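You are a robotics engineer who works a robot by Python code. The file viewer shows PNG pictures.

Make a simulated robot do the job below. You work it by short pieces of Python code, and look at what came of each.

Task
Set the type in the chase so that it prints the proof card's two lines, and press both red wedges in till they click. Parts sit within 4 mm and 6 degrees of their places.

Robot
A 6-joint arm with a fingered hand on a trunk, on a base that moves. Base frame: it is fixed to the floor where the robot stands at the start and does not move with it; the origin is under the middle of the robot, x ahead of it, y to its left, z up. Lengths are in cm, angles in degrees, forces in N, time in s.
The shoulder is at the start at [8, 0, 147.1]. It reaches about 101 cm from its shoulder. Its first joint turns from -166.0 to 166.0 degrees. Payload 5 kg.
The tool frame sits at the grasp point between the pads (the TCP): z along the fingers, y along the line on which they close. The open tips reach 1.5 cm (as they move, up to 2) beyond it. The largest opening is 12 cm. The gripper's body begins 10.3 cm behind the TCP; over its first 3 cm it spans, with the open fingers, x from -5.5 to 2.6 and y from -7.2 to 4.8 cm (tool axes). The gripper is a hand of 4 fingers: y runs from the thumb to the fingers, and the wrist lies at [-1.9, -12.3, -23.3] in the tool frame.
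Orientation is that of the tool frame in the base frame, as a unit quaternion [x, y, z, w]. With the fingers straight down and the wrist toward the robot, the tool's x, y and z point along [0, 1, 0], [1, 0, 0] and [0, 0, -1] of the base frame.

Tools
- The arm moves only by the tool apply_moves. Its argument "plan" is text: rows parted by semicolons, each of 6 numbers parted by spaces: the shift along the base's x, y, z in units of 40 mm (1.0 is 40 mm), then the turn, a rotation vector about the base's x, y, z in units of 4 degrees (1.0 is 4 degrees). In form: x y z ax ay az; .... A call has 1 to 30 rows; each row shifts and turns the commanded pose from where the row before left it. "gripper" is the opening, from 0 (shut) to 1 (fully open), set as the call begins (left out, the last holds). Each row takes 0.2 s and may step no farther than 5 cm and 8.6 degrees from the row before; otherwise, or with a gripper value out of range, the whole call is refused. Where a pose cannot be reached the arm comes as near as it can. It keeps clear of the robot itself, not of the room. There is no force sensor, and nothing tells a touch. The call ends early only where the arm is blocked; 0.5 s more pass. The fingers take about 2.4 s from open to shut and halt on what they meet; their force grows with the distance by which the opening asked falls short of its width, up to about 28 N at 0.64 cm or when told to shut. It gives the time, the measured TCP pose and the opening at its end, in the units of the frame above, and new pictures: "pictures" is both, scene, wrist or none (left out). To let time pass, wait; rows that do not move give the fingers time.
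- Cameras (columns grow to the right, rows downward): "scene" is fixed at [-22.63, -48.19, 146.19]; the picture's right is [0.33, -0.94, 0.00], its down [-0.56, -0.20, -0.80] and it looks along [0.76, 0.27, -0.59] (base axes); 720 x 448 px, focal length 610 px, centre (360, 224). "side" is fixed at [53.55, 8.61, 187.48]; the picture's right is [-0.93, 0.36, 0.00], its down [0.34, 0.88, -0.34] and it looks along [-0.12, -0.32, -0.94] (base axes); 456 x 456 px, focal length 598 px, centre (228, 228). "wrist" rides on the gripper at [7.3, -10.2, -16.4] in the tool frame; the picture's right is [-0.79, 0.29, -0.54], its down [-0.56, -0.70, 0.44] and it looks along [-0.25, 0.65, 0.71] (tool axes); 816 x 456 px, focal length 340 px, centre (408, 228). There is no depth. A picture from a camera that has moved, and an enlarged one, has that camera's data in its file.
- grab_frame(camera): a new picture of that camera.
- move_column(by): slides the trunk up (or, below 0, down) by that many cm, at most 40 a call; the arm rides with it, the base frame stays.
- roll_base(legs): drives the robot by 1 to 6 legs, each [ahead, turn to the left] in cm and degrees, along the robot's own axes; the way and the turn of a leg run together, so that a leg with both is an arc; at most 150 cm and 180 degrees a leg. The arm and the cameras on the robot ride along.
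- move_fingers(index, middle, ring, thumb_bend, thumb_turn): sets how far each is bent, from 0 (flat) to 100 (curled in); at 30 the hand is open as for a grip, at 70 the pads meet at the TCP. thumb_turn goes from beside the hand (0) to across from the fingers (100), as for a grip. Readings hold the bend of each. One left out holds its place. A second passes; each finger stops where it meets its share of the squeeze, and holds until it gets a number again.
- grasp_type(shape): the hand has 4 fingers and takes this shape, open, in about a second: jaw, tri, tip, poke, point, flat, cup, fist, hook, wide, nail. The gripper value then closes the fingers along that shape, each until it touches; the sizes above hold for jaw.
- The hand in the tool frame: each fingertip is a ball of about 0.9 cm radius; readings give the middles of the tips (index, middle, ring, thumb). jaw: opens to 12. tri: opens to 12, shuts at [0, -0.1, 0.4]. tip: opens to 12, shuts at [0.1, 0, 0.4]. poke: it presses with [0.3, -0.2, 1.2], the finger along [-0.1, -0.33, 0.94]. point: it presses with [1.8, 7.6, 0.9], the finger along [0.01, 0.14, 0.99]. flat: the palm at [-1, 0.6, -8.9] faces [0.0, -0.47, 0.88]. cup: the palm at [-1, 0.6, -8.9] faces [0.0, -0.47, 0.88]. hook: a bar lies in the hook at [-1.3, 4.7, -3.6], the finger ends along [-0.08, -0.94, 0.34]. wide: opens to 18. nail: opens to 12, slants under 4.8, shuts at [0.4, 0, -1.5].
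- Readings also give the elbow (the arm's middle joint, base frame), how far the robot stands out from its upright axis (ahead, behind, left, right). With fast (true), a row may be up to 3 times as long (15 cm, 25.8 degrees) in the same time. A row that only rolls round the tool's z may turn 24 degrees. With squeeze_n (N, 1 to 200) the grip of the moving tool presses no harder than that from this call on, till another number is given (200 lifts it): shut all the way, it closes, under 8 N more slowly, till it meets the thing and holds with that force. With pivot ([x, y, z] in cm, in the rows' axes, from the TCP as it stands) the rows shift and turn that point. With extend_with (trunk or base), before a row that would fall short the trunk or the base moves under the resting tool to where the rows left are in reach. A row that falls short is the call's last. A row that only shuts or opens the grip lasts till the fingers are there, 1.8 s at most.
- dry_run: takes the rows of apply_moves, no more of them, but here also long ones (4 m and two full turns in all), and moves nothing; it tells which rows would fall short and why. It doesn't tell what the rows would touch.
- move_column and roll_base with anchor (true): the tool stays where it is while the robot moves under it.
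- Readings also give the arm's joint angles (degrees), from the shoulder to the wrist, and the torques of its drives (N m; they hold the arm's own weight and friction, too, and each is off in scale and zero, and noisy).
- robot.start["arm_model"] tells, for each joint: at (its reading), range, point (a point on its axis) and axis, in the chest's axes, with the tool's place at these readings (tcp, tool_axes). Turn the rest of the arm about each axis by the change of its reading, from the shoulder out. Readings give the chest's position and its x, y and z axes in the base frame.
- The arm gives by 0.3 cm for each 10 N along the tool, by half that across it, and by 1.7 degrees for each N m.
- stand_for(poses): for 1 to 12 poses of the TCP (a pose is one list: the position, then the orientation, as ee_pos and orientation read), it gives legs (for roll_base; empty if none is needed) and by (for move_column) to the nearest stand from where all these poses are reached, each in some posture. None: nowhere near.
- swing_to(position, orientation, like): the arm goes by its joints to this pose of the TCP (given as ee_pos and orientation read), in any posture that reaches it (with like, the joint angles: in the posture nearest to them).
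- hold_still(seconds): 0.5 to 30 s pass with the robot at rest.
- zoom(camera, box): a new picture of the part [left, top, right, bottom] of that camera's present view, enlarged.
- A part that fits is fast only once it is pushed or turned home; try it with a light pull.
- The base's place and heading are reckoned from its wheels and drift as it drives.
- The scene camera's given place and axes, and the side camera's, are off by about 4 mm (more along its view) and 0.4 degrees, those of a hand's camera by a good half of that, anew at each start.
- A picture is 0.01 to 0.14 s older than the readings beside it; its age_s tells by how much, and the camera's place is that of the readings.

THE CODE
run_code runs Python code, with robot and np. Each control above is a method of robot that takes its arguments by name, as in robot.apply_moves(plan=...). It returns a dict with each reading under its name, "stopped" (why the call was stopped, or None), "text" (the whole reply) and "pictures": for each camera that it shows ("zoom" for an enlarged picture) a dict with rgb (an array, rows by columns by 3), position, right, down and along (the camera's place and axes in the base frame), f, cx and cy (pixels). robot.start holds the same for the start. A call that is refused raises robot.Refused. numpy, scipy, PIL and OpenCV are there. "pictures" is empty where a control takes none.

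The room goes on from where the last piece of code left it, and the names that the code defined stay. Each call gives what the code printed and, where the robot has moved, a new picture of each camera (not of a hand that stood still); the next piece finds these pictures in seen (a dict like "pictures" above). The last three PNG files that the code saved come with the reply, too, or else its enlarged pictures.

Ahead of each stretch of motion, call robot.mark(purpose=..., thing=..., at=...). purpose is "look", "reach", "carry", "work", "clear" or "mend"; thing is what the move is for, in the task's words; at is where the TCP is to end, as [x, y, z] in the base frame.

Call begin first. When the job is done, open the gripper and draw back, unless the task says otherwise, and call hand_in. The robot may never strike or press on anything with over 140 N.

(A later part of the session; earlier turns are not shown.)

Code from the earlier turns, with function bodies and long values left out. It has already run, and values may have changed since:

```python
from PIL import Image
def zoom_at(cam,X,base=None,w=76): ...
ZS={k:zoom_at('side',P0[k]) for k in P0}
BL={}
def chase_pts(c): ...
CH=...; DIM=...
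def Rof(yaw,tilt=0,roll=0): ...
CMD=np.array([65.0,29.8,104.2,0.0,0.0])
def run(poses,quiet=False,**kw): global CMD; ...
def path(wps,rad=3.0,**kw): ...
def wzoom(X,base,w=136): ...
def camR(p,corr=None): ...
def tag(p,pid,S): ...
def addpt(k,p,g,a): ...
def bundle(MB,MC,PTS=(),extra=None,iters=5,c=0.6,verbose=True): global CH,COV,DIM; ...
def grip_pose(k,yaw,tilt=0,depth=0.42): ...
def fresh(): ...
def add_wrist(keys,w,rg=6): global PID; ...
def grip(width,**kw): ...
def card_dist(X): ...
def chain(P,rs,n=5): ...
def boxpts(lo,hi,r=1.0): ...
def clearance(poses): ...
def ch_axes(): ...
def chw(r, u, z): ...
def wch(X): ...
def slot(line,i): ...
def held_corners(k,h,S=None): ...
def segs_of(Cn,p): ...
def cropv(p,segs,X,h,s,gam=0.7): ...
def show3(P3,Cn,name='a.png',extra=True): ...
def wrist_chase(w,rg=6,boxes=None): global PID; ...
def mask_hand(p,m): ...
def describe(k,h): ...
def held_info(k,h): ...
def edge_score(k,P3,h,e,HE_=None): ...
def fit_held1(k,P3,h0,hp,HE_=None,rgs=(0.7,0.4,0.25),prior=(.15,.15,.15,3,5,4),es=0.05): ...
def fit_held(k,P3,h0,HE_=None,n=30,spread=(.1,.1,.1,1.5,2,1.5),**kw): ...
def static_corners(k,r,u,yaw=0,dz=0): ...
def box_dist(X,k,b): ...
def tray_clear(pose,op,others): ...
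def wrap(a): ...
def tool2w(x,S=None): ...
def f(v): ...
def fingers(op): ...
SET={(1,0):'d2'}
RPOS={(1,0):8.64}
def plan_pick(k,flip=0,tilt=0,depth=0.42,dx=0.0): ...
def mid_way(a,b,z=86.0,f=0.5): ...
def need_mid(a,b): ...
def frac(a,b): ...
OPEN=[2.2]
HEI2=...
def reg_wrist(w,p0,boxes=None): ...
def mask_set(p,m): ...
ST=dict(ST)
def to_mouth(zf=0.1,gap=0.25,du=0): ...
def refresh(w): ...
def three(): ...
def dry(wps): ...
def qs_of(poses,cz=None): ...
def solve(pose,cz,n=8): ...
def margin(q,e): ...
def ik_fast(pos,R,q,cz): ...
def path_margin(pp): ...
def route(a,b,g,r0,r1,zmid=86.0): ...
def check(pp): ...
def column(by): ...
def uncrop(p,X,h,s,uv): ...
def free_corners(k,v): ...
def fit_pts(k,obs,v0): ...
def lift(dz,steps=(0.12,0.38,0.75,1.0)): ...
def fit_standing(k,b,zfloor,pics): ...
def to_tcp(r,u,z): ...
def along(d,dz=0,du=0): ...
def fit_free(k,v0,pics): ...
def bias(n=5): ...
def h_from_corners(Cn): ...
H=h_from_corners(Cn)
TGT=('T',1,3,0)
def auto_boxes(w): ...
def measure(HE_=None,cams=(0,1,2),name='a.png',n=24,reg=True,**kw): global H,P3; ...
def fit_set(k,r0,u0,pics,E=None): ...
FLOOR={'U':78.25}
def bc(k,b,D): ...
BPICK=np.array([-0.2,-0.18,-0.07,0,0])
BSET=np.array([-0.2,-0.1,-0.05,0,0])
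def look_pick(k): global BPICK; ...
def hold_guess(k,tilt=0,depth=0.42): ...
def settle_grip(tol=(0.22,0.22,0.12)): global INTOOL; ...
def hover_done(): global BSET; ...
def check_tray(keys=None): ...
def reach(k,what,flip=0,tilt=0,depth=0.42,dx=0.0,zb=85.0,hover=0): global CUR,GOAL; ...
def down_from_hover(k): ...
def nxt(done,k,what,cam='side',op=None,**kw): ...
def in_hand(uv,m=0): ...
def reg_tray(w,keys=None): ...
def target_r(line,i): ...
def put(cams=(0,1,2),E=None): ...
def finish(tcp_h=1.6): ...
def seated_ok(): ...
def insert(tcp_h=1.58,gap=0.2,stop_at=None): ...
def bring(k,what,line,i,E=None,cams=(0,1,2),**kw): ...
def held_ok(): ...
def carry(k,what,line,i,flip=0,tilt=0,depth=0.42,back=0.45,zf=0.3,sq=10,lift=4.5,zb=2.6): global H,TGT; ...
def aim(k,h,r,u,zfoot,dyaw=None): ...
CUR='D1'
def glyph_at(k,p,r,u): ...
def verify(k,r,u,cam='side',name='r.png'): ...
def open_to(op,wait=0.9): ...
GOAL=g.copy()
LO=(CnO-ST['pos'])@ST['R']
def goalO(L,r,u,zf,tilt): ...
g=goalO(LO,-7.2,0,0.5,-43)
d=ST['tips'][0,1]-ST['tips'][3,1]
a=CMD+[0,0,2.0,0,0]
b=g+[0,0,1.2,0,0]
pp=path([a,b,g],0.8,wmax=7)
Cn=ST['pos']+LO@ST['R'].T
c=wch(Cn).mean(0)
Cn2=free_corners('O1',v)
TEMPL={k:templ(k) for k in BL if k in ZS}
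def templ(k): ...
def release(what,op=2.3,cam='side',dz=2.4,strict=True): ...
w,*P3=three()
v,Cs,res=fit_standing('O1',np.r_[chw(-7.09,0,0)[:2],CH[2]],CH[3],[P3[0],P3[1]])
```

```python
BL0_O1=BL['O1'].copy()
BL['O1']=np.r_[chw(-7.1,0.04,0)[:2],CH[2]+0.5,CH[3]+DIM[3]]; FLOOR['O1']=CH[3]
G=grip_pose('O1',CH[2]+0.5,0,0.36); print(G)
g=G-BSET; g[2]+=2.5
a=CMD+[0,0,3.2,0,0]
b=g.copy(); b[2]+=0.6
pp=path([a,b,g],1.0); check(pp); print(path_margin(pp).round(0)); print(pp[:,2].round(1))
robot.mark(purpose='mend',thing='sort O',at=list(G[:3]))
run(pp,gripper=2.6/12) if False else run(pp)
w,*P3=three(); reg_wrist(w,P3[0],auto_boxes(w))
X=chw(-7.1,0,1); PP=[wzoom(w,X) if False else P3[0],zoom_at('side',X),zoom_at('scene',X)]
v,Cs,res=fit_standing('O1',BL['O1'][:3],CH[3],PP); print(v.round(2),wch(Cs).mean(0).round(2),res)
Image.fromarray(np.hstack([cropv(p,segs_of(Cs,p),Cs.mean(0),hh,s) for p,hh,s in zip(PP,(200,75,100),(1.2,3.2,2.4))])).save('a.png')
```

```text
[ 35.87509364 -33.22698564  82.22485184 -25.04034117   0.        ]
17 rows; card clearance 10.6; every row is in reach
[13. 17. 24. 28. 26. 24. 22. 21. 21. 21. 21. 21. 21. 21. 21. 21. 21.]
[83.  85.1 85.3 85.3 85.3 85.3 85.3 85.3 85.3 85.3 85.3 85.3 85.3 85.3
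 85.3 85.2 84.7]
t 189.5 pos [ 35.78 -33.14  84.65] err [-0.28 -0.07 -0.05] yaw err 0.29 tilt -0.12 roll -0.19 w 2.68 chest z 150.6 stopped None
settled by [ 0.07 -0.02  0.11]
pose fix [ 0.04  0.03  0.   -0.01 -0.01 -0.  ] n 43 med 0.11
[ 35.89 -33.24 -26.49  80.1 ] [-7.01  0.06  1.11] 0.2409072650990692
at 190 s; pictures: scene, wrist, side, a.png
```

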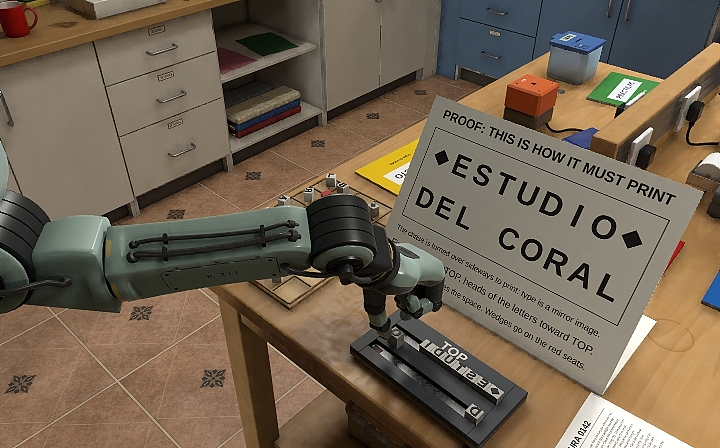

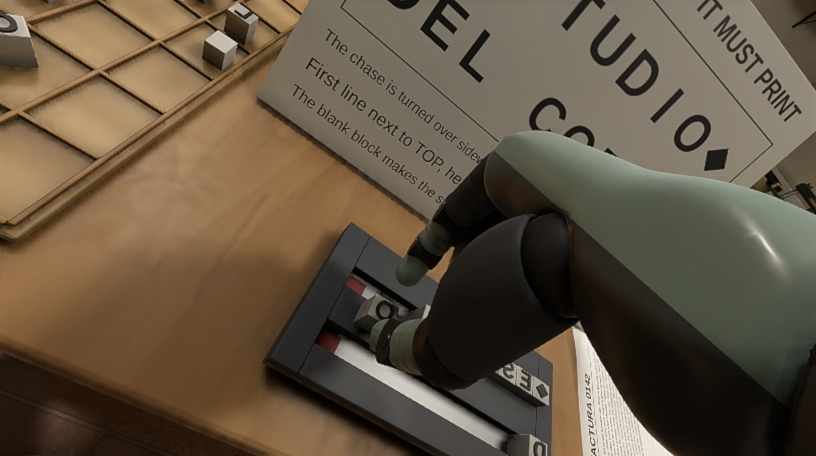

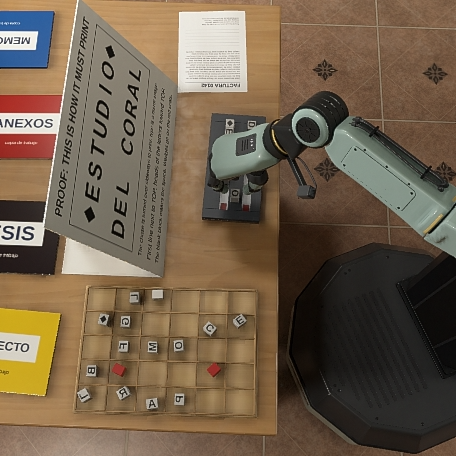

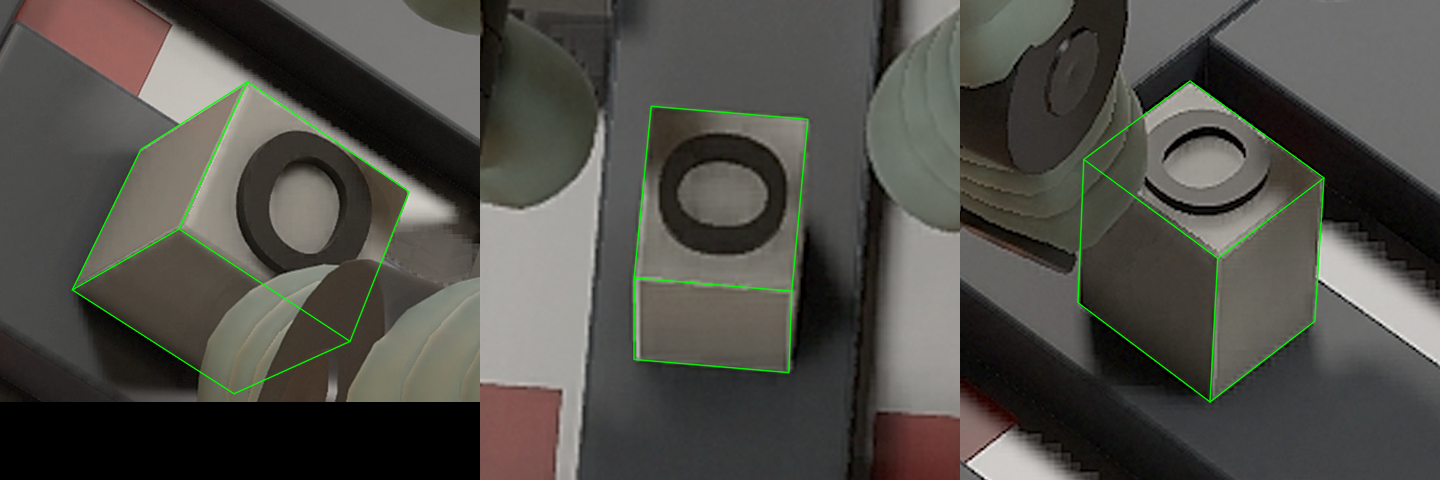

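```python
BL['O1']=np.r_[v[:3],v[3]+DIM[3]]
G=grip_pose('O1',v[2],0,0.36)
g=CMD.copy(); g[:3]+=G[:3]-ST['pos']+[0,0,0.03]; g[3]=v[2]-0.2
x=np.array([1,1,0,1,0]); z=np.array([0,0,1,0,0])
run([CMD+(g-CMD)*(x*a+z*b) for a,b in [(1,0.15),(1,0.45),(1,0.78),(1,0.95),(1,1)]])
w,*P3=three(); reg_wrist(w,P3[0],auto_boxes(w))
X=BL['O1'][[0,1,3]]; t=(X-ST['pos'])@ST['R']; X0=(X-G[:3])@Rof(*G[3:]); print(t.round(2),X0.round(2)); INTOOL=(t,X0)
settle_grip()
grip(0,squeeze_n=10); OPEN[0]=0; held_ok()
H=hold_guess('O1',0,0.36); TGT=('O1',1,7,0)
rr=target_r(1,7); uu=slot(1,7)[1]; print(rr,uu)
robot.mark(purpose='mend',thing='sort O',at=list(chw(rr,uu,1.6)))
g=aim('O1',H,rr-0.45,uu,0.3)
a=CMD+[0,0,0.8,0,0]; b=g+[0,0,0.5,0,0]
pp=path([a,b,g],0.4,vmax=2.0); check(pp); run(pp); held_ok()
measure(); hover_done()
```

```text
t 190.8 pos [ 35.7  -33.17  82.26] err [-0.33  0.07  0.02] yaw err 0.19 tilt 0.04 roll -0.16 w 2.68 chest z 150.6 stopped None
settled by [ 0.01 -0.25  0.14]
pose fix [ 0.06  0.15 -0.01  0.02 -0.01 -0.01] n 29 med 0.06
[0.08 0.1  0.17] [0.08 0.   0.06]
t 192.3 pos [ 35.69 -33.15  82.21] err [-0.34  0.09 -0.03] yaw err 0.19 tilt 0.04 roll -0.16 w 1.45 chest z 150.6 stopped None
-4.733056071097618 2.1973916302235765
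5 rows; card clearance 7.6; every row is in reach
t 193.7 pos [ 37.03 -35.96  82.59] err [-0.28 -0.01 -0.06] yaw err 0.23 tilt 0.04 roll -0.16 w 1.38 chest z 150.6 stopped None
settled by [-0.07 -0.07  0.1 ]
pose fix [ 0.06  0.04  0.12  0.06 -0.11 -0.11] n 47 med 0.27
score 0.82, agree 6/24, med res 0.24 n 38, wrist offset [-0.01 -0.    0.  ]
h [ 0.09  0.09  0.13  0.48 -0.74 -2.12] | top [-5.12  2.35  2.64] foot [-5.09  2.35  0.52] yaw 1.0 lean r -0.6 u 0.2
target r -4.73 u 2.20 TCP above chase 2.77
at 194 s; pictures: scene, wrist, side, a.png
```

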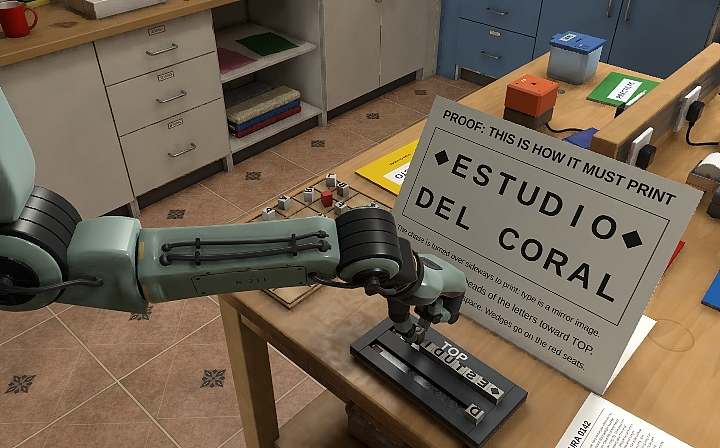

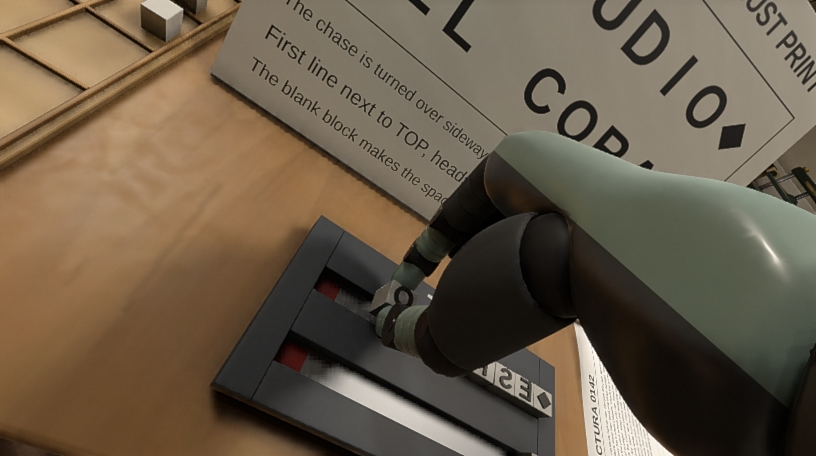

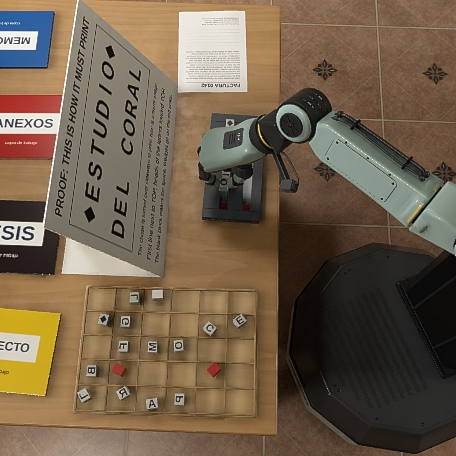

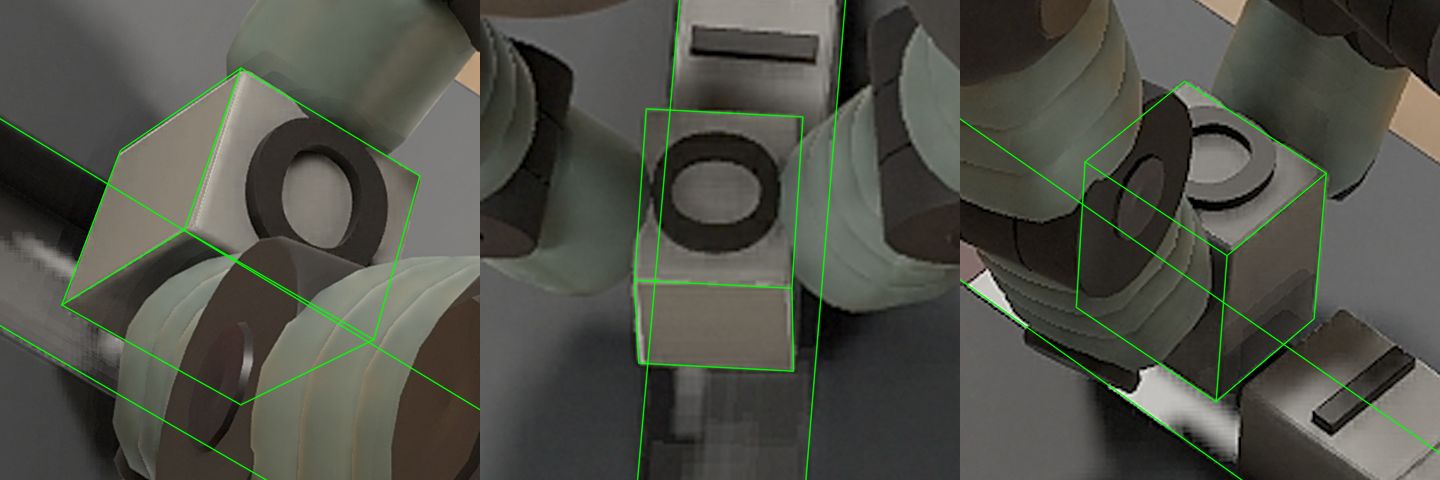

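```python
put(); seated_ok()
```

```text
t 195.0 pos [ 36.72 -36.26  81.49] err [-0.28 -0.01  0.03] yaw err 0.20 tilt -0.12 roll -0.20 w 1.38 chest z 150.6 stopped None
settled by [0.09 0.11 0.15]
pose fix [-0.02 -0.14  0.    0.01 -0.04 -0.08] n 48 med 0.28
score 0.86, agree 2/15, med res 0.24 n 26, wrist offset [-0.01 -0.02  0.01]
h [ 0.09  0.07  0.12  0.33 -0.53 -3.  ] | top [-4.74  2.25  1.48] foot [-4.73  2.25 -0.64] yaw 1.5 lean r -0.3 u 0.0
target r -4.73 u 2.20 TCP above chase 1.60
at 195 s; pictures: scene, wrist, side, p.png
```

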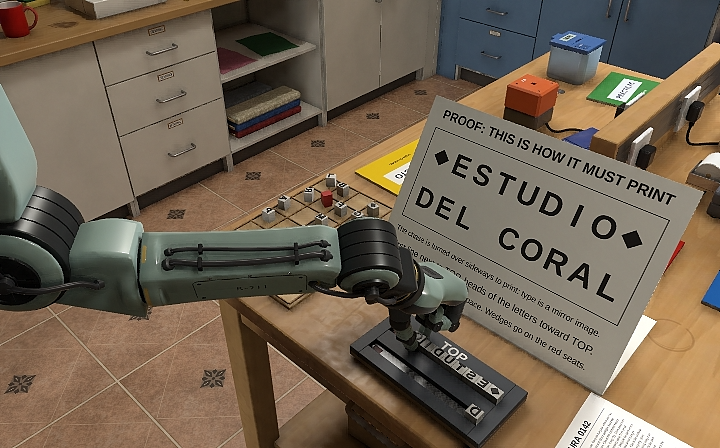

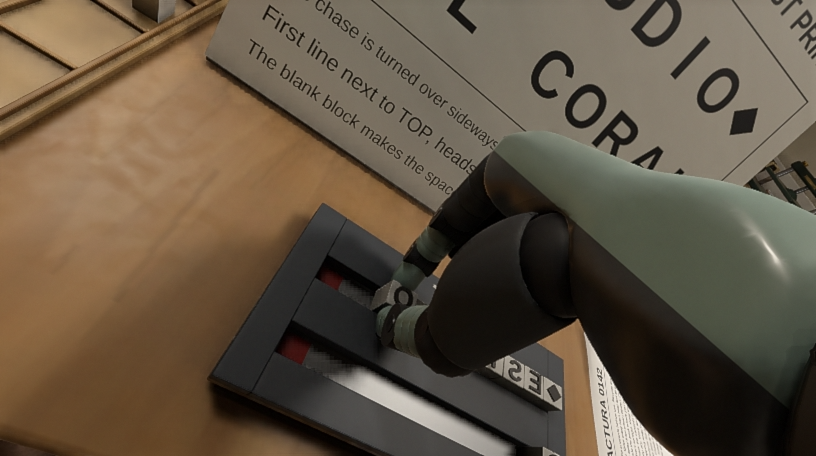

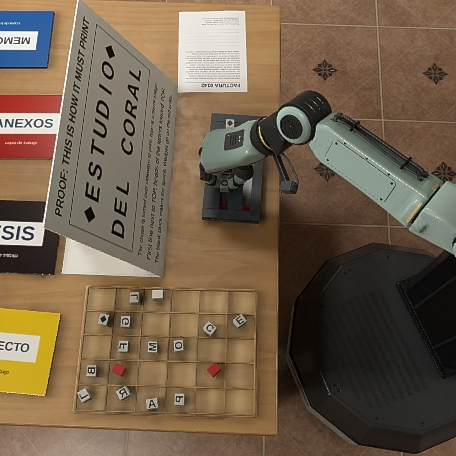

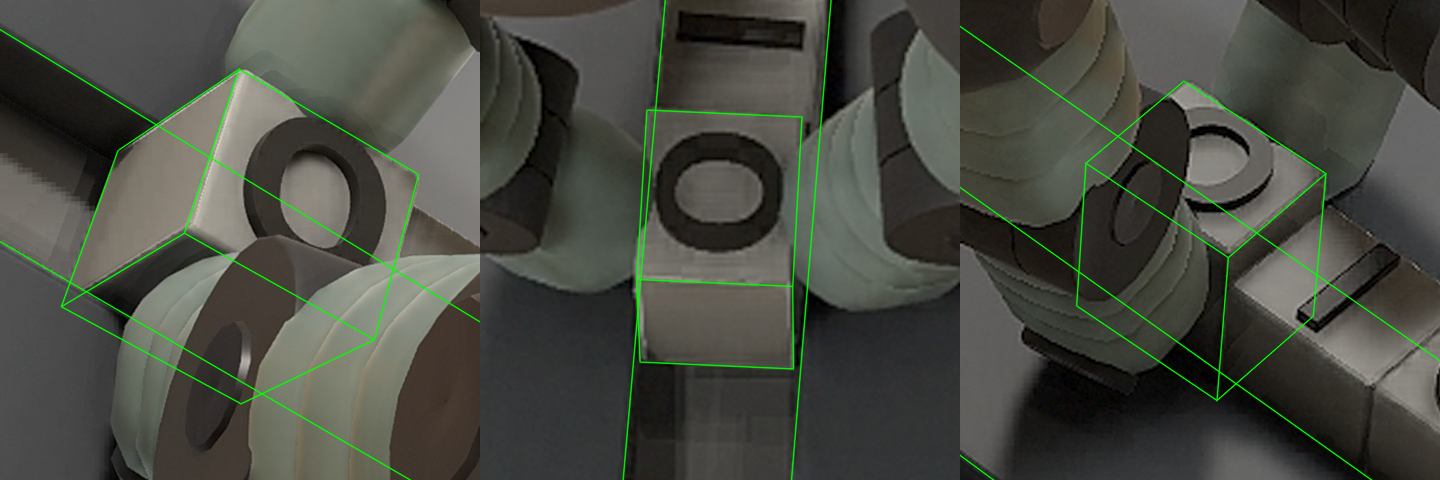

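```python
release('sort O',2.35)
reach('d1','diamond sort',depth=0.35,hover=2.0)
down_from_hover('d1')
w=look_pick('d1')
```

```text
t 196.5 pos [ 36.7  -36.27  81.47] err [-0.3  -0.02  0.01] yaw err 0.20 tilt -0.12 roll -0.20 w 2.72 chest z 150.6 stopped None
t 197.2 pos [ 36.69 -36.32  81.62] err [-0.31 -0.07  0.16] yaw err 0.20 tilt -0.06 roll -0.10 w 2.24 chest z 150.6 stopped None
tips apart 3.05
face of O1 match 0.90 at r -4.69 u 2.28
t 198.5 pos [ 36.79 -36.15  83.87] err [-0.21  0.1   0.01] yaw err 0.20 tilt -0.12 roll -0.20 w 2.26 chest z 150.6 stopped None
face of O1 match 0.85 at r -4.69 u 2.24
tray differs at []
d1 open 1.95 dy 0.16 clear 0.03 [(0.05, 'G'), (2.52, 'F')]
via [[53.0, -13.0, 86.0, -30.0, 0.0]] joint margin 18
14 rows; card clearance 2.5; every row is in reach
t 201.7 pos [ 66.86 -19.55  83.04] err [-0.18 -0.1  -0.02] yaw err 0.08 tilt -0.05 roll -0.10 w 1.8 chest z 150.6 stopped None
hover fix [ 0.01 -0.06  0.03 -0.06 -0.07 -0.02] ['R', 'w2', 'F', 'L2', 'B'] to go [ 0.02 -0.11 -2.04]
t 203.0 pos [ 66.83 -19.53  80.97] err [-0.23  0.03 -0.06] yaw err 0.08 tilt -0.05 roll -0.10 w 1.8 chest z 150.6 stopped None
pose fix [ 0.04  0.11  0.04 -0.05 -0.08 -0.02] ['R', 'w2', 'F', 'L2', 'B'] 
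sort top in tool [ 0.1  -0.16  0.17] wanted [ 0.08 -0.16  0.07] model shift [-0.01 -0.01  0.07] tips [[0.11, 1.87, 0.53], [-0.05, -2.01, 0.43]]
strong edges 11
at 203 s; pictures: scene, wrist, side, r.png, a.png
```

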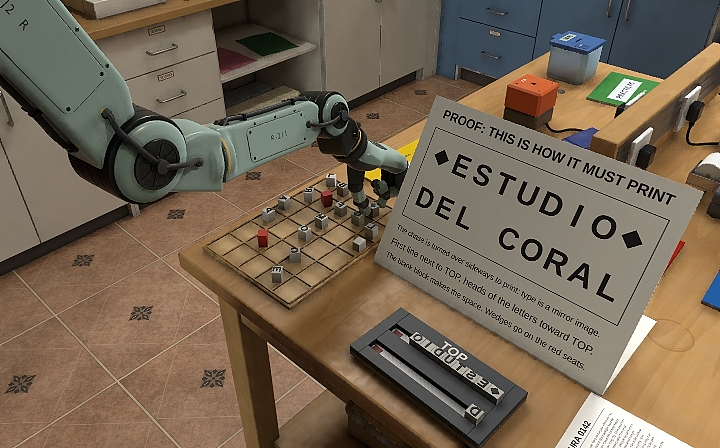

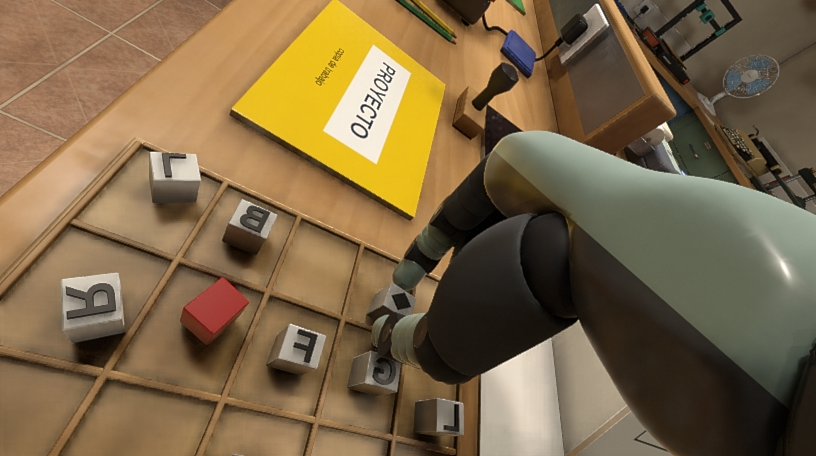

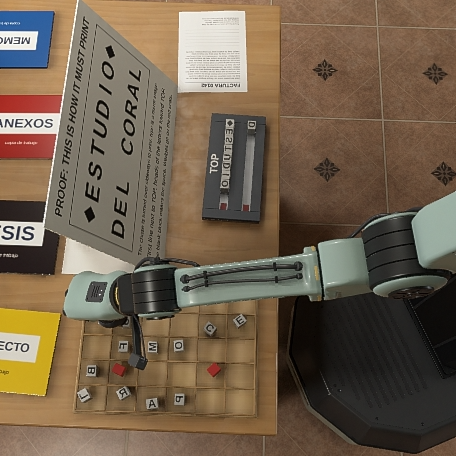

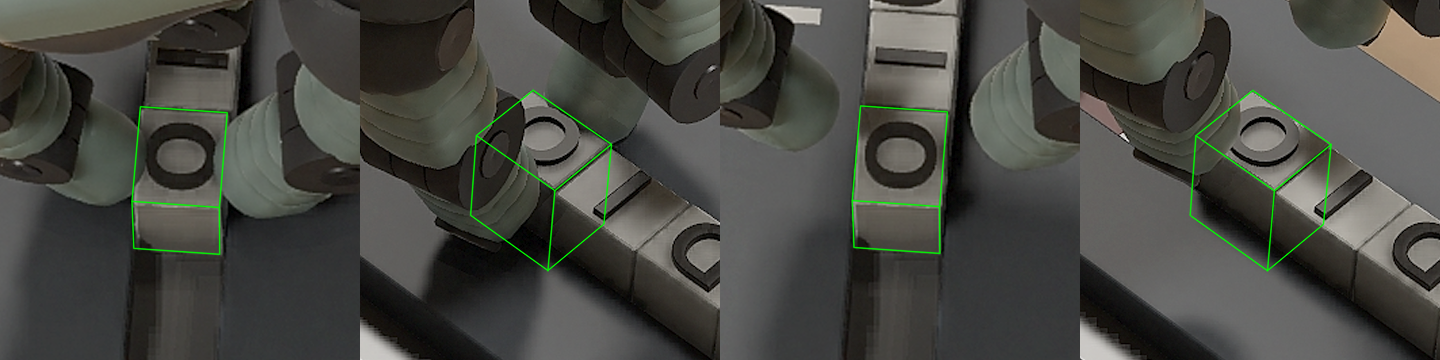

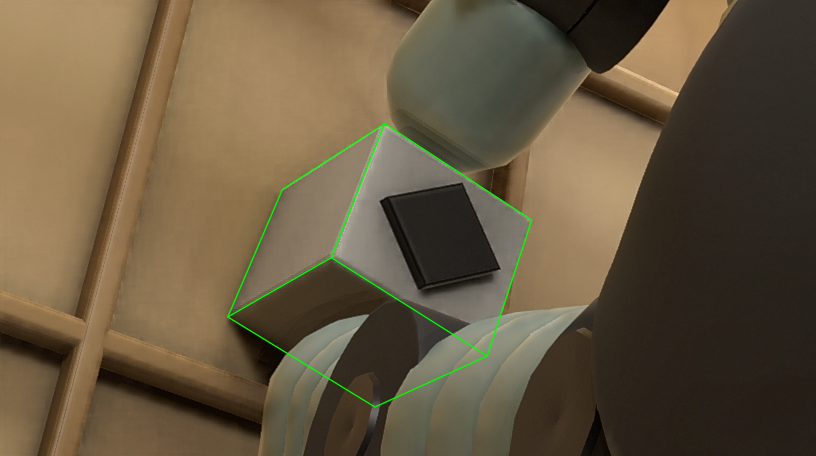

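```python
TCPH=[1.76]
_insert0=insert
def put(cams=(0,1,2),E=None,**kw):
    _insert0(tcp_h=TCPH[0],**kw); measure(E or HEI2,cams,'p.png',spread=(.08,.06,.06,1,1,1),n=15)
def finish(tcp_h=None):
    k,line,i,flip=TGT; t,b,yaw=held_info(k,H); rr=target_r(line,i); dz=ST['pos'][2]-CH[3]-TCPH[0]; m=(t[0]+b[0])/2
    if rr-m>0.1 or (dz>0.17 and b[2]>-0.4):
        g=CMD.copy(); g[:3]+=ch_axes()[0]*max(0,rr-m); g[2]-=max(0,min(dz,b[2]+0.88)) if dz>0.1 else 0; run([g])
def tips_apart(): return ST['tips'][0,1]-ST['tips'][3,1]
def release(what,op=2.3,cam='side',dz=2.4,strict=True,need=3.55):
    k,line,i,flip=TGT; t,b,yaw=held_info(k,H); u=slot(line,i)[1]
    assert b[2]<-0.15,'not in the channel'
    robot.mark(purpose='clear',thing=what,at=list(CMD[:3]+[0,0,dz]))
    open_to(op,0.5)
    ok,r1,im1=verify(k,(t[0]+b[0])/2,u,cam); Image.fromarray(im1).save('r.png')
    if strict and not ok: raise RuntimeError('not seated after opening')
    if tips_apart()<need:
        run([CMD+[0,0,0.2,0,0]]*3); print('tips apart %.2f'%tips_apart()); dz-=0.2
        if tips_apart()<need: raise RuntimeError('tips still on the sort')
    lift(dz)
    ok,r1,im2=verify(k,r1,u,cam); Image.fromarray(np.hstack([im1,im2])).save('r.png')
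    SET[(line,i)]=k; RPOS[(line,i)]=r1
    if strict and not ok: raise RuntimeError('not seated after lifting')
bring('d1','diamond sort',1,8,depth=0.35)
```

```text
via [[53.0, -13.0, 86.0, -29.0, 0.0]] joint margin 17
15 rows; card clearance 2.5; every row is in reach
t 204.3 pos [ 66.8  -19.62  80.93] err [-0.26 -0.06 -0.1 ] yaw err 0.08 tilt -0.05 roll -0.10 w 1.05 chest z 150.6 stopped None
t 207.8 pos [ 37.71 -34.09  82.59] err [-0.37  0.07  0.04] yaw err 0.34 tilt -0.26 roll 0.02 w 1.13 chest z 150.6 stopped None
settled by [ 0.23 -0.02  0.04]
pose fix [-0.09 -0.06 -0.01  0.02 -0.01 -0.04] n 41 med 0.46
score 0.84, agree 8/24, med res 0.23 n 37, wrist offset [-0.01  0.01 -0.01]
h [ 0.17 -0.01  0.03  2.   -0.53 -2.82] | top [-7.19  2.22  2.54] foot [-7.17  2.15  0.42] yaw 1.7 lean r -0.7 u 1.9
target r -6.55 u 2.20 TCP above chase 2.58
at 208 s; pictures: scene, wrist, side, a.png
```

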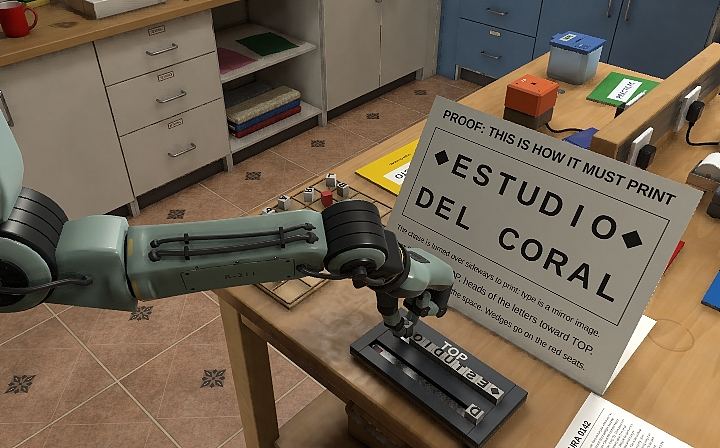

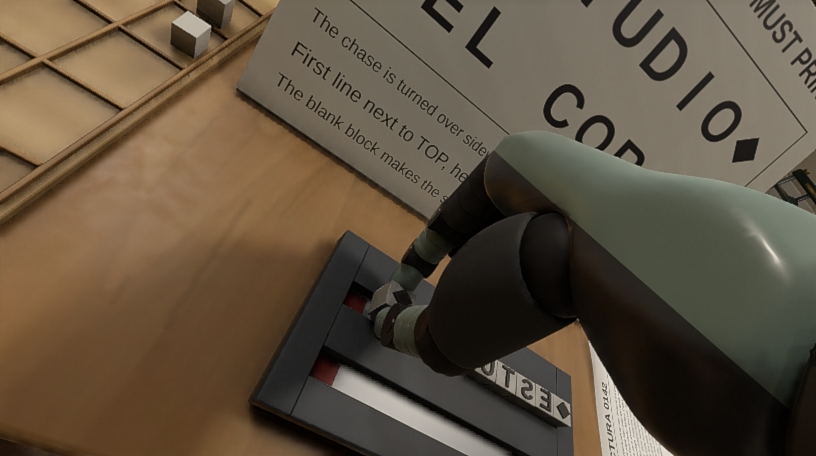

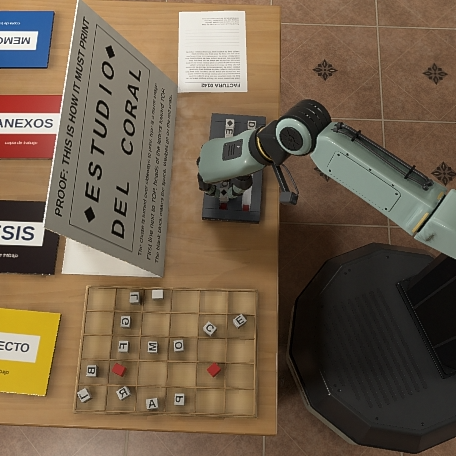

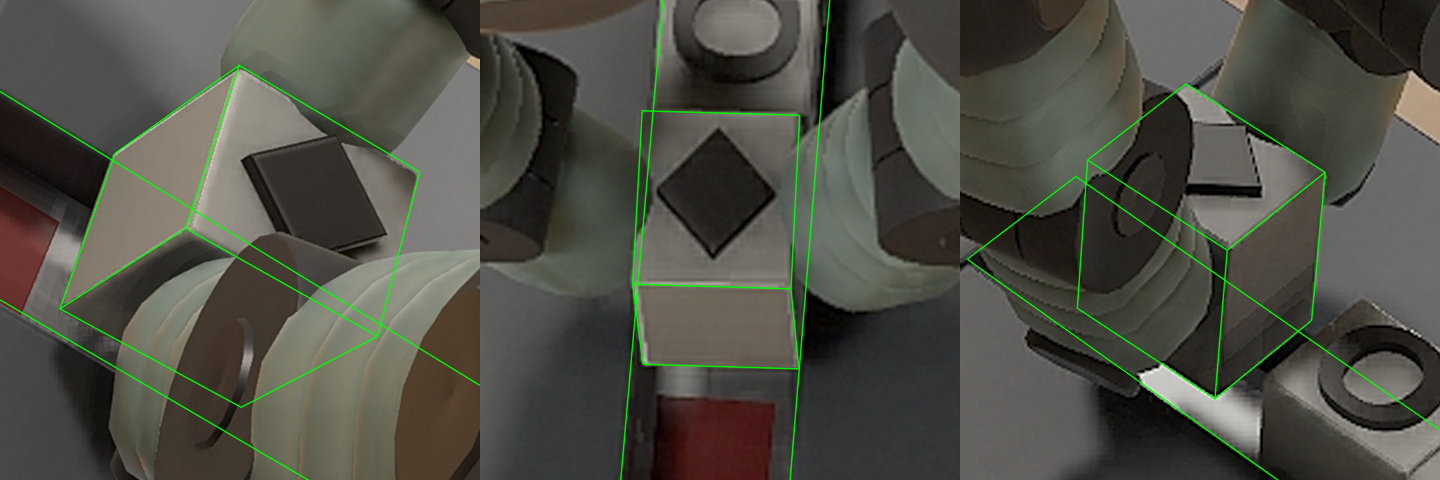

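```python
TCPH[0]=1.72
put(); seated_ok()
```

```text
t 209.2 pos [ 37.56 -34.76  81.75] err [-0.26  0.01  0.06] yaw err 0.29 tilt -0.16 roll -0.04 w 1.13 chest z 150.6 stopped None
settled by [-0.   -0.07  0.13]
pose fix [ 0.05  0.07 -0.03  0.01 -0.01 -0.05] n 33 med 0.14
score 0.83, agree 12/15, med res 0.17 n 25, wrist offset [ 0.01 -0.01  0.01]
h [ 0.19 -0.    0.1   2.44 -0.79 -2.32] | top [-6.57  2.27  1.7 ] foot [-6.54  2.18 -0.42] yaw 0.2 lean r -0.8 u 2.4
target r -6.55 u 2.20 TCP above chase 1.80
at 209 s; pictures: scene, wrist, side, p.png
```

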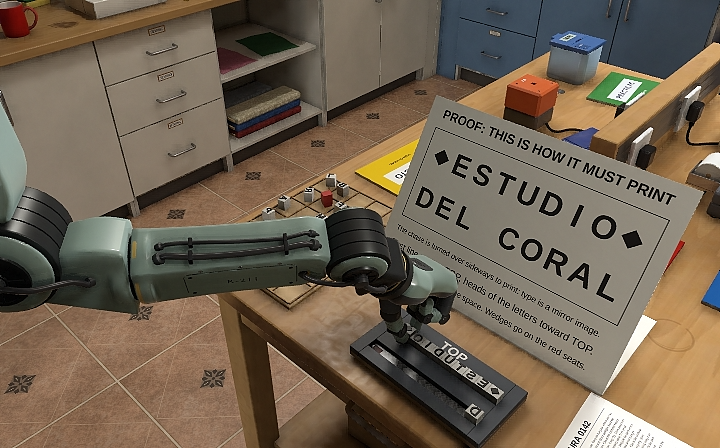

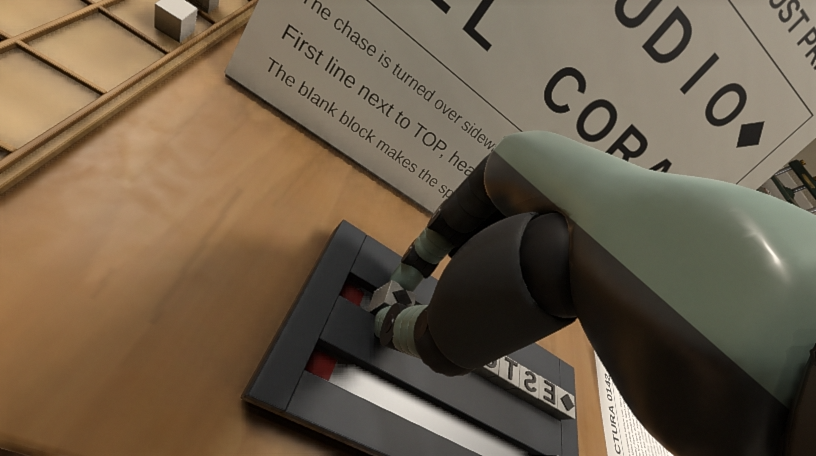

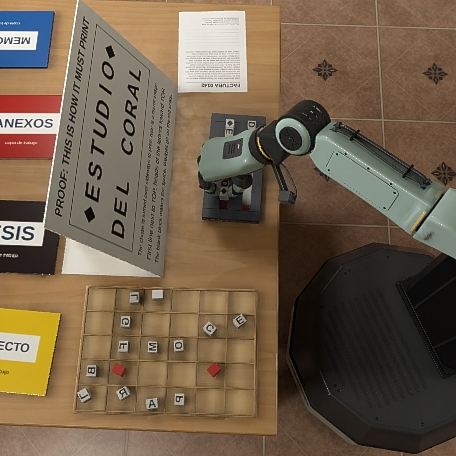

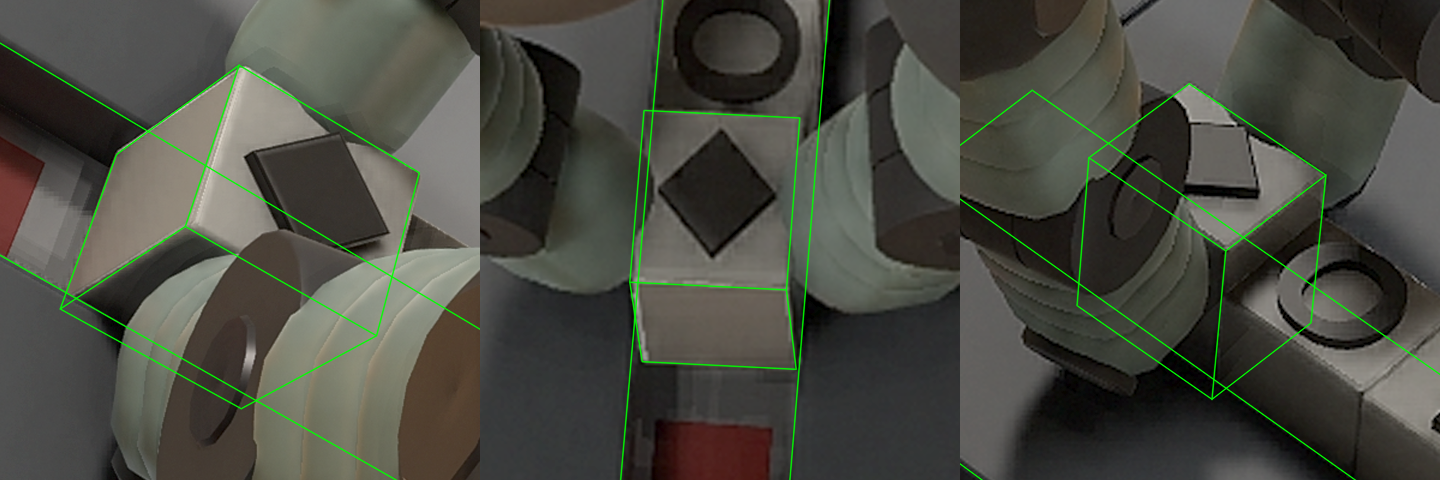

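```python
jobs=[('E2',0,0),('L2',180,0),('sp',0,15),('C',0,0),('O2',0,0),('R',0,0),('A',0,0),('L1',0,-18),('w1',0,0),('w2',180,0)]
for k,fl,tl in jobs:
    g=grip_pose(k,wrap(BL[k][2]+fl),tl,0.35); out=[]
    for cz in (150.6,151.5,152.0,152.5):
        out.append([round(margin(*solve(g+[0,0,dz,0,0],cz))) for dz in (0,4.3)])
    print(k,out,'card %.1f'%clearance(g)[0])
for nm,line,i,fl,tl in [('E2',2,1,0,0),('L2',2,2,-180,0),('sp',2,3,0,15),('L1',2,8,0,-18),('w',1,9,0,0)]:
    r,u=slot(line,i); g=np.r_[chw(r,u,1.7),CH[2]+fl,tl]
    print(nm,[[round(margin(*solve(g+[0,0,dz,0,0],cz))) for dz in (0,3.5)] for cz in (150.6,151.5,152.0,152.5)],'card %.1f'%clearance(g)[0])
```

```text
E2 [[6, -1], [7, 1], [8, 1], [9, 2]] card 11.0
L2 [[12, 18], [11, 17], [9, 17], [8, 16]] card 10.8
sp [[25, 30], [24, 29], [24, 28], [23, 28]] card -0.0
C [[31, 29], [31, 30], [31, 30], [32, 30]] card 10.5
O2 [[29, 28], [30, 28], [30, 28], [30, 29]] card 9.1
R [[12, 18], [10, 17], [9, 17], [8, 16]] card 14.7
A [[9, 16], [7, 15], [6, 14], [4, 14]] card 17.4
L1 [[27, 32], [26, 31], [26, 30], [25, 30]] card 1.4
w1 [[32, 27], [33, 28], [33, 29], [32, 30]] card 15.6
w2 [[14, 20], [13, 19], [12, 18], [11, 17]] card 5.3
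E2 [[31, 34], [30, 33], [29, 33], [29, 32]] card 11.6
L2 [[9, 1], [8, 3], [7, 4], [6, 5]] card 9.5
sp [[28, 31], [27, 30], [26, 30], [25, 29]] card 11.6
L1 [[6, 5], [7, 5], [7, 6], [7, 6]] card 11.0
w [[24, 23], [25, 24], [25, 24], [25, 24]] card 7.3
at 209 s; pictures: none, as the robot has not moved
```

```python
k,line,i,flip=TGT; t,b,yaw=held_info(k,H); u=slot(line,i)[1]
robot.mark(purpose='clear',thing='diamond sort',at=list(CMD[:3]+[0,0,2.4]))
open_to(2.3,0.5)
ok,r1,im1=verify(k,(t[0]+b[0])/2,u); Image.fromarray(im1).save('r.png')
assert ok and tips_apart()>3.55
column(1.4)
ok,r1,im2=verify(k,r1,u); Image.fromarray(np.hstack([im1,im2])).save('r.png'); assert ok
SET[(line,i)]=k; RPOS[(line,i)]=r1
def reach(k,what,flip=0,tilt=0,depth=0.35,dx=0.0,zb=85.0,hover=0,za=85.2,cmin=0.5):
    global CUR,GOAL
    assert k not in [b[0] for b in check_tray()]
    g,op=plan_pick(k,flip,tilt,depth,dx); CUR=k
    GOAL=g.copy(); g=g-BPICK; g[2]+=hover
    g[3]=CMD[3]+wrap(g[3]-CMD[3]) if abs(g[3]-CMD[3])>270 else g[3]
    b=g.copy(); b[2]=zb
    a=CMD+(b-CMD)*0.05; a[2]=max(CMD[2]+1.0,za)
    if CMD[2]<83.6: a[[0,1,3,4]]=CMD[[0,1,3,4]]
    pp=route(a,b,g,2.0 if CMD[2]>=83.6 else 1.2,2.2 if zb>84.5 else 1.2); check(pp)
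    robot.mark(purpose='reach',thing=what,at=list(GOAL[:3]))
    kw={} if abs(op-OPEN[0])<0.25 else {'gripper':op/12}
    if kw: OPEN[0]=op
    run(pp,**kw)
reach('E2','sort E',zb=84.0)
w=look_pick('E2')
```

```text
t 210.7 pos [ 37.56 -34.78  81.72] err [-0.26 -0.01  0.03] yaw err 0.19 tilt -0.35 roll 0.08 w 2.25 chest z 150.6 stopped None
t 211.2 pos [ 37.56 -34.78  81.72] err [-0.26 -0.01  0.03] yaw err 0.29 tilt -0.26 roll 0.02 w 2.29 chest z 150.6 stopped None
tips apart 4.33
face of d1 match 0.96 at r -6.57 u 2.20
t 212.0 pos [ 37.44 -34.72  83.04] err [-0.38  0.05 -0.05] yaw err 0.29 tilt -0.26 roll 0.02 w 2.25 chest z 151.96 stopped None
trunk moved 1.36
face of d1 match 0.94 at r -6.57 u 2.20
tray differs at []
E2 open 2.3 dy 0.00 clear 0.36 [(3.13, 'C'), (4.42, 'w1')]
via [] joint margin 4
22 rows; card clearance 8.2; every row is in reach
t 216.5 pos [ 43.88 -10.06  81.03] err [-0.38  0.17  0.02] yaw err 0.33 tilt 0.15 roll 0.21 w 2.25 chest z 151.95 stopped None
pose fix [ 0.01 -0.11 -0.07 -0.06  0.02 -0.09] ['A', 'P'] 
sort top in tool [ 0.04 -0.29  0.05] wanted [0.08 0.   0.07] model shift [-0.04  0.04  0.34] tips [[0.12, 2.09, 0.52], [-0.08, -2.26, 0.41]]
strong edges 9
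at 216 s; pictures: scene, wrist, side, r.png, a.png
```

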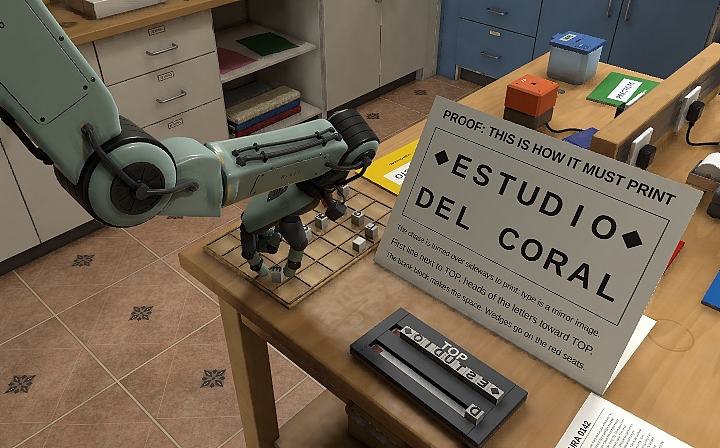

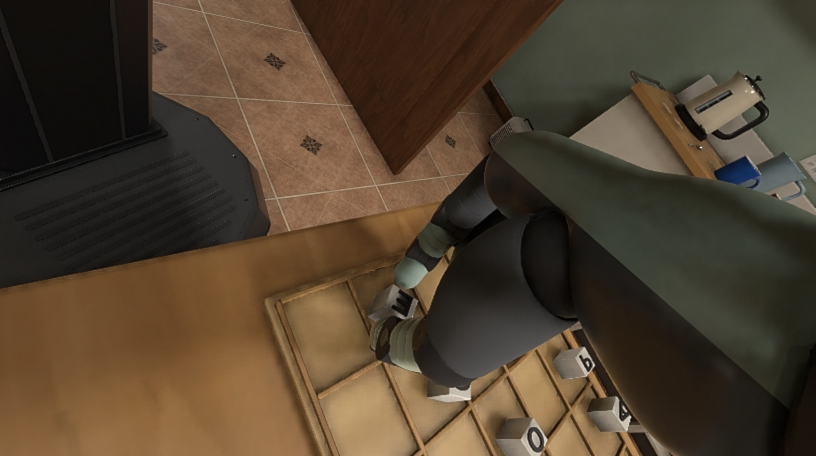

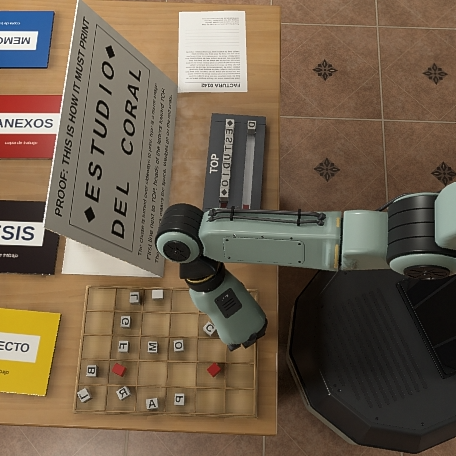

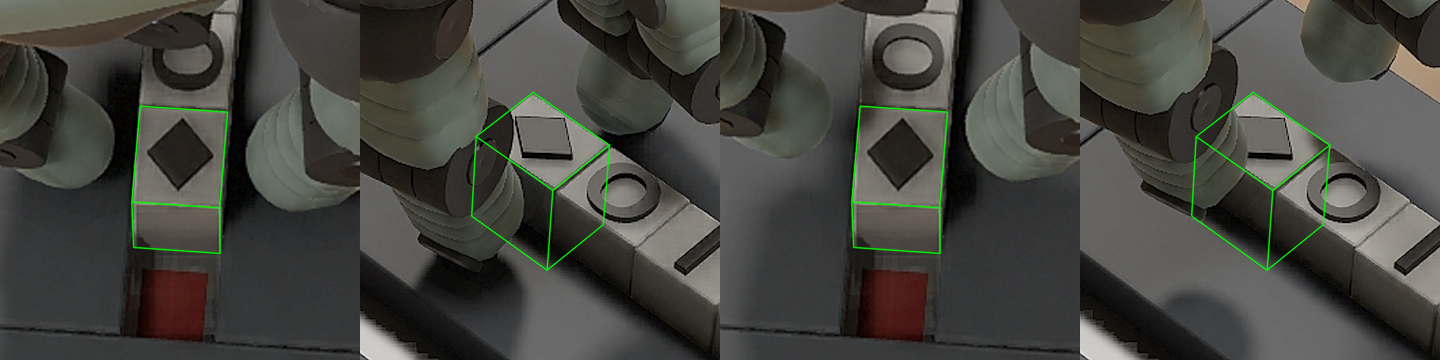

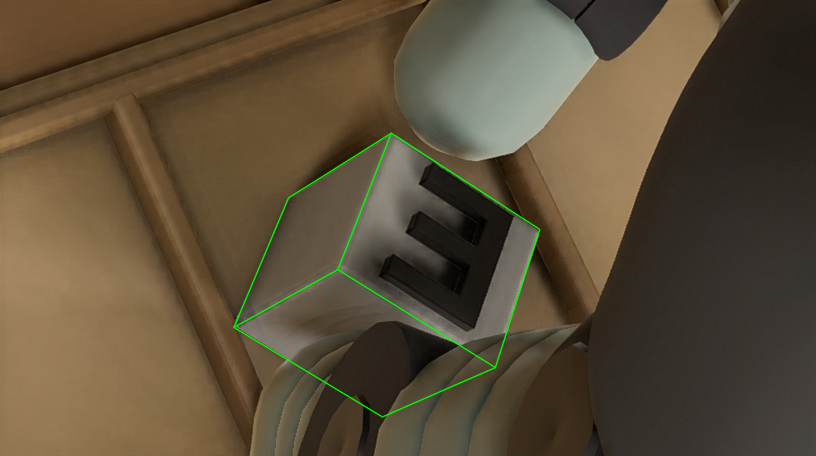

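```python
bring('E2','sort E',2,1,depth=0.35,lift=3.2)
```

```text
t 216.9 pos [ 44.21 -10.47  80.94] err [-0.17  0.03 -0.12] yaw err 0.33 tilt 0.03 roll 0.23 w 2.25 chest z 151.95 stopped None
Traceback (most recent call last):
  File "code99", line 1, in <module>
    bring('E2','sort E',2,1,depth=0.35,lift=3.2)
    ~~~~~^^^^^^^^^^^^^^^^^^^^^^^^^^^^^^^^^^^^^^^
  File "code70", line 11, in bring
    settle_grip(); carry(k,what,line,i,**kw); measure(E,cams); hover_done()
                   ~~~~~^^^^^^^^^^^^^^^^^^^^
  File "code71", line 12, in carry
    pp=route(a,b,g,1.5 if lift>4 else 0.8,2.0); check(pp)
  File "code39", line 36, in route
    raise RuntimeError('no route')
RuntimeError: no route
at 217 s; pictures: scene, wrist, side
```

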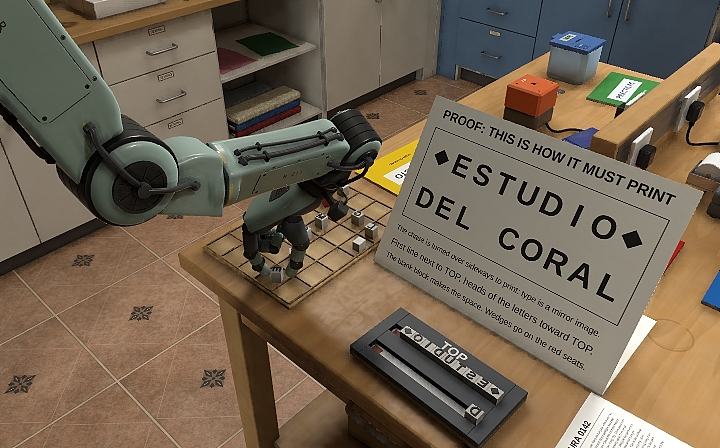

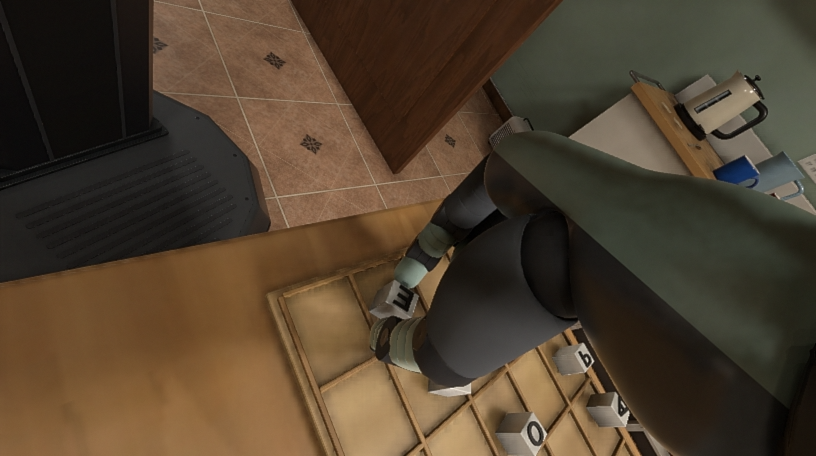

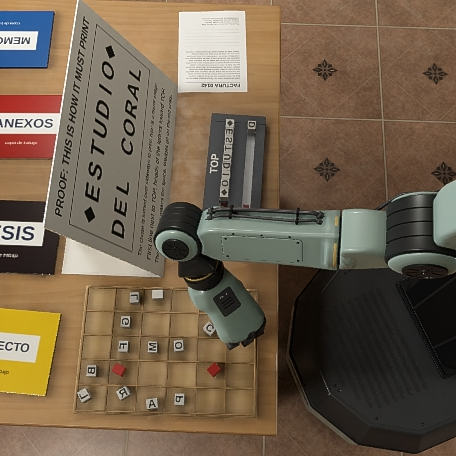

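```python
w=look_pick('E2')
bring('E2','sort E',2,1,depth=0.35,lift=2.5)
```

```text
pose fix [0. 0. 0. 0. 0. 0.] ['P'] 
sort top in tool [ 0.05 -0.25  0.13] wanted [0.08 0.   0.07] model shift [ 0.14 -0.09 -0.58] tips [[0.12, 2.09, 0.52], [-0.08, -2.26, 0.41]]
strong edges 10
t 217.5 pos [ 44.08 -10.79  81.01] err [-0.39 -0.06 -0.01] yaw err 0.33 tilt 0.03 roll 0.23 w 2.25 chest z 151.95 stopped None
via [] joint margin 5
22 rows; card clearance 10.9; every row is in reach
t 218.8 pos [ 44.24 -10.65  81.04] err [-0.23  0.08  0.02] yaw err 0.21 tilt 0.03 roll 0.23 w 1.24 chest z 151.95 stopped None
t 223.6 pos [ 28.15 -44.5   82.54] err [-0.16 -0.2   0.06] yaw err 0.09 tilt 0.14 roll -0.22 w 1.27 chest z 151.95 stopped None
settled by [-0.05  0.1   0.06]
pose fix [-0.04  0.03 -0.   -0.   -0.05 -0.07] n 74 med 0.28
score 0.83, agree 13/24, med res 0.21 n 38, wrist offset [-0.05 -0.04  0.01]
h [ 0.19  0.06  0.11 -0.78 -1.98  0.8 ] | top [ 6.22 -2.14  2.44] foot [ 6.29 -2.1   0.32] yaw -2.2 lean r -1.8 u -1.0
target r 6.78 u -2.20 TCP above chase 2.55
at 224 s; pictures: scene, wrist, side, a.png
```

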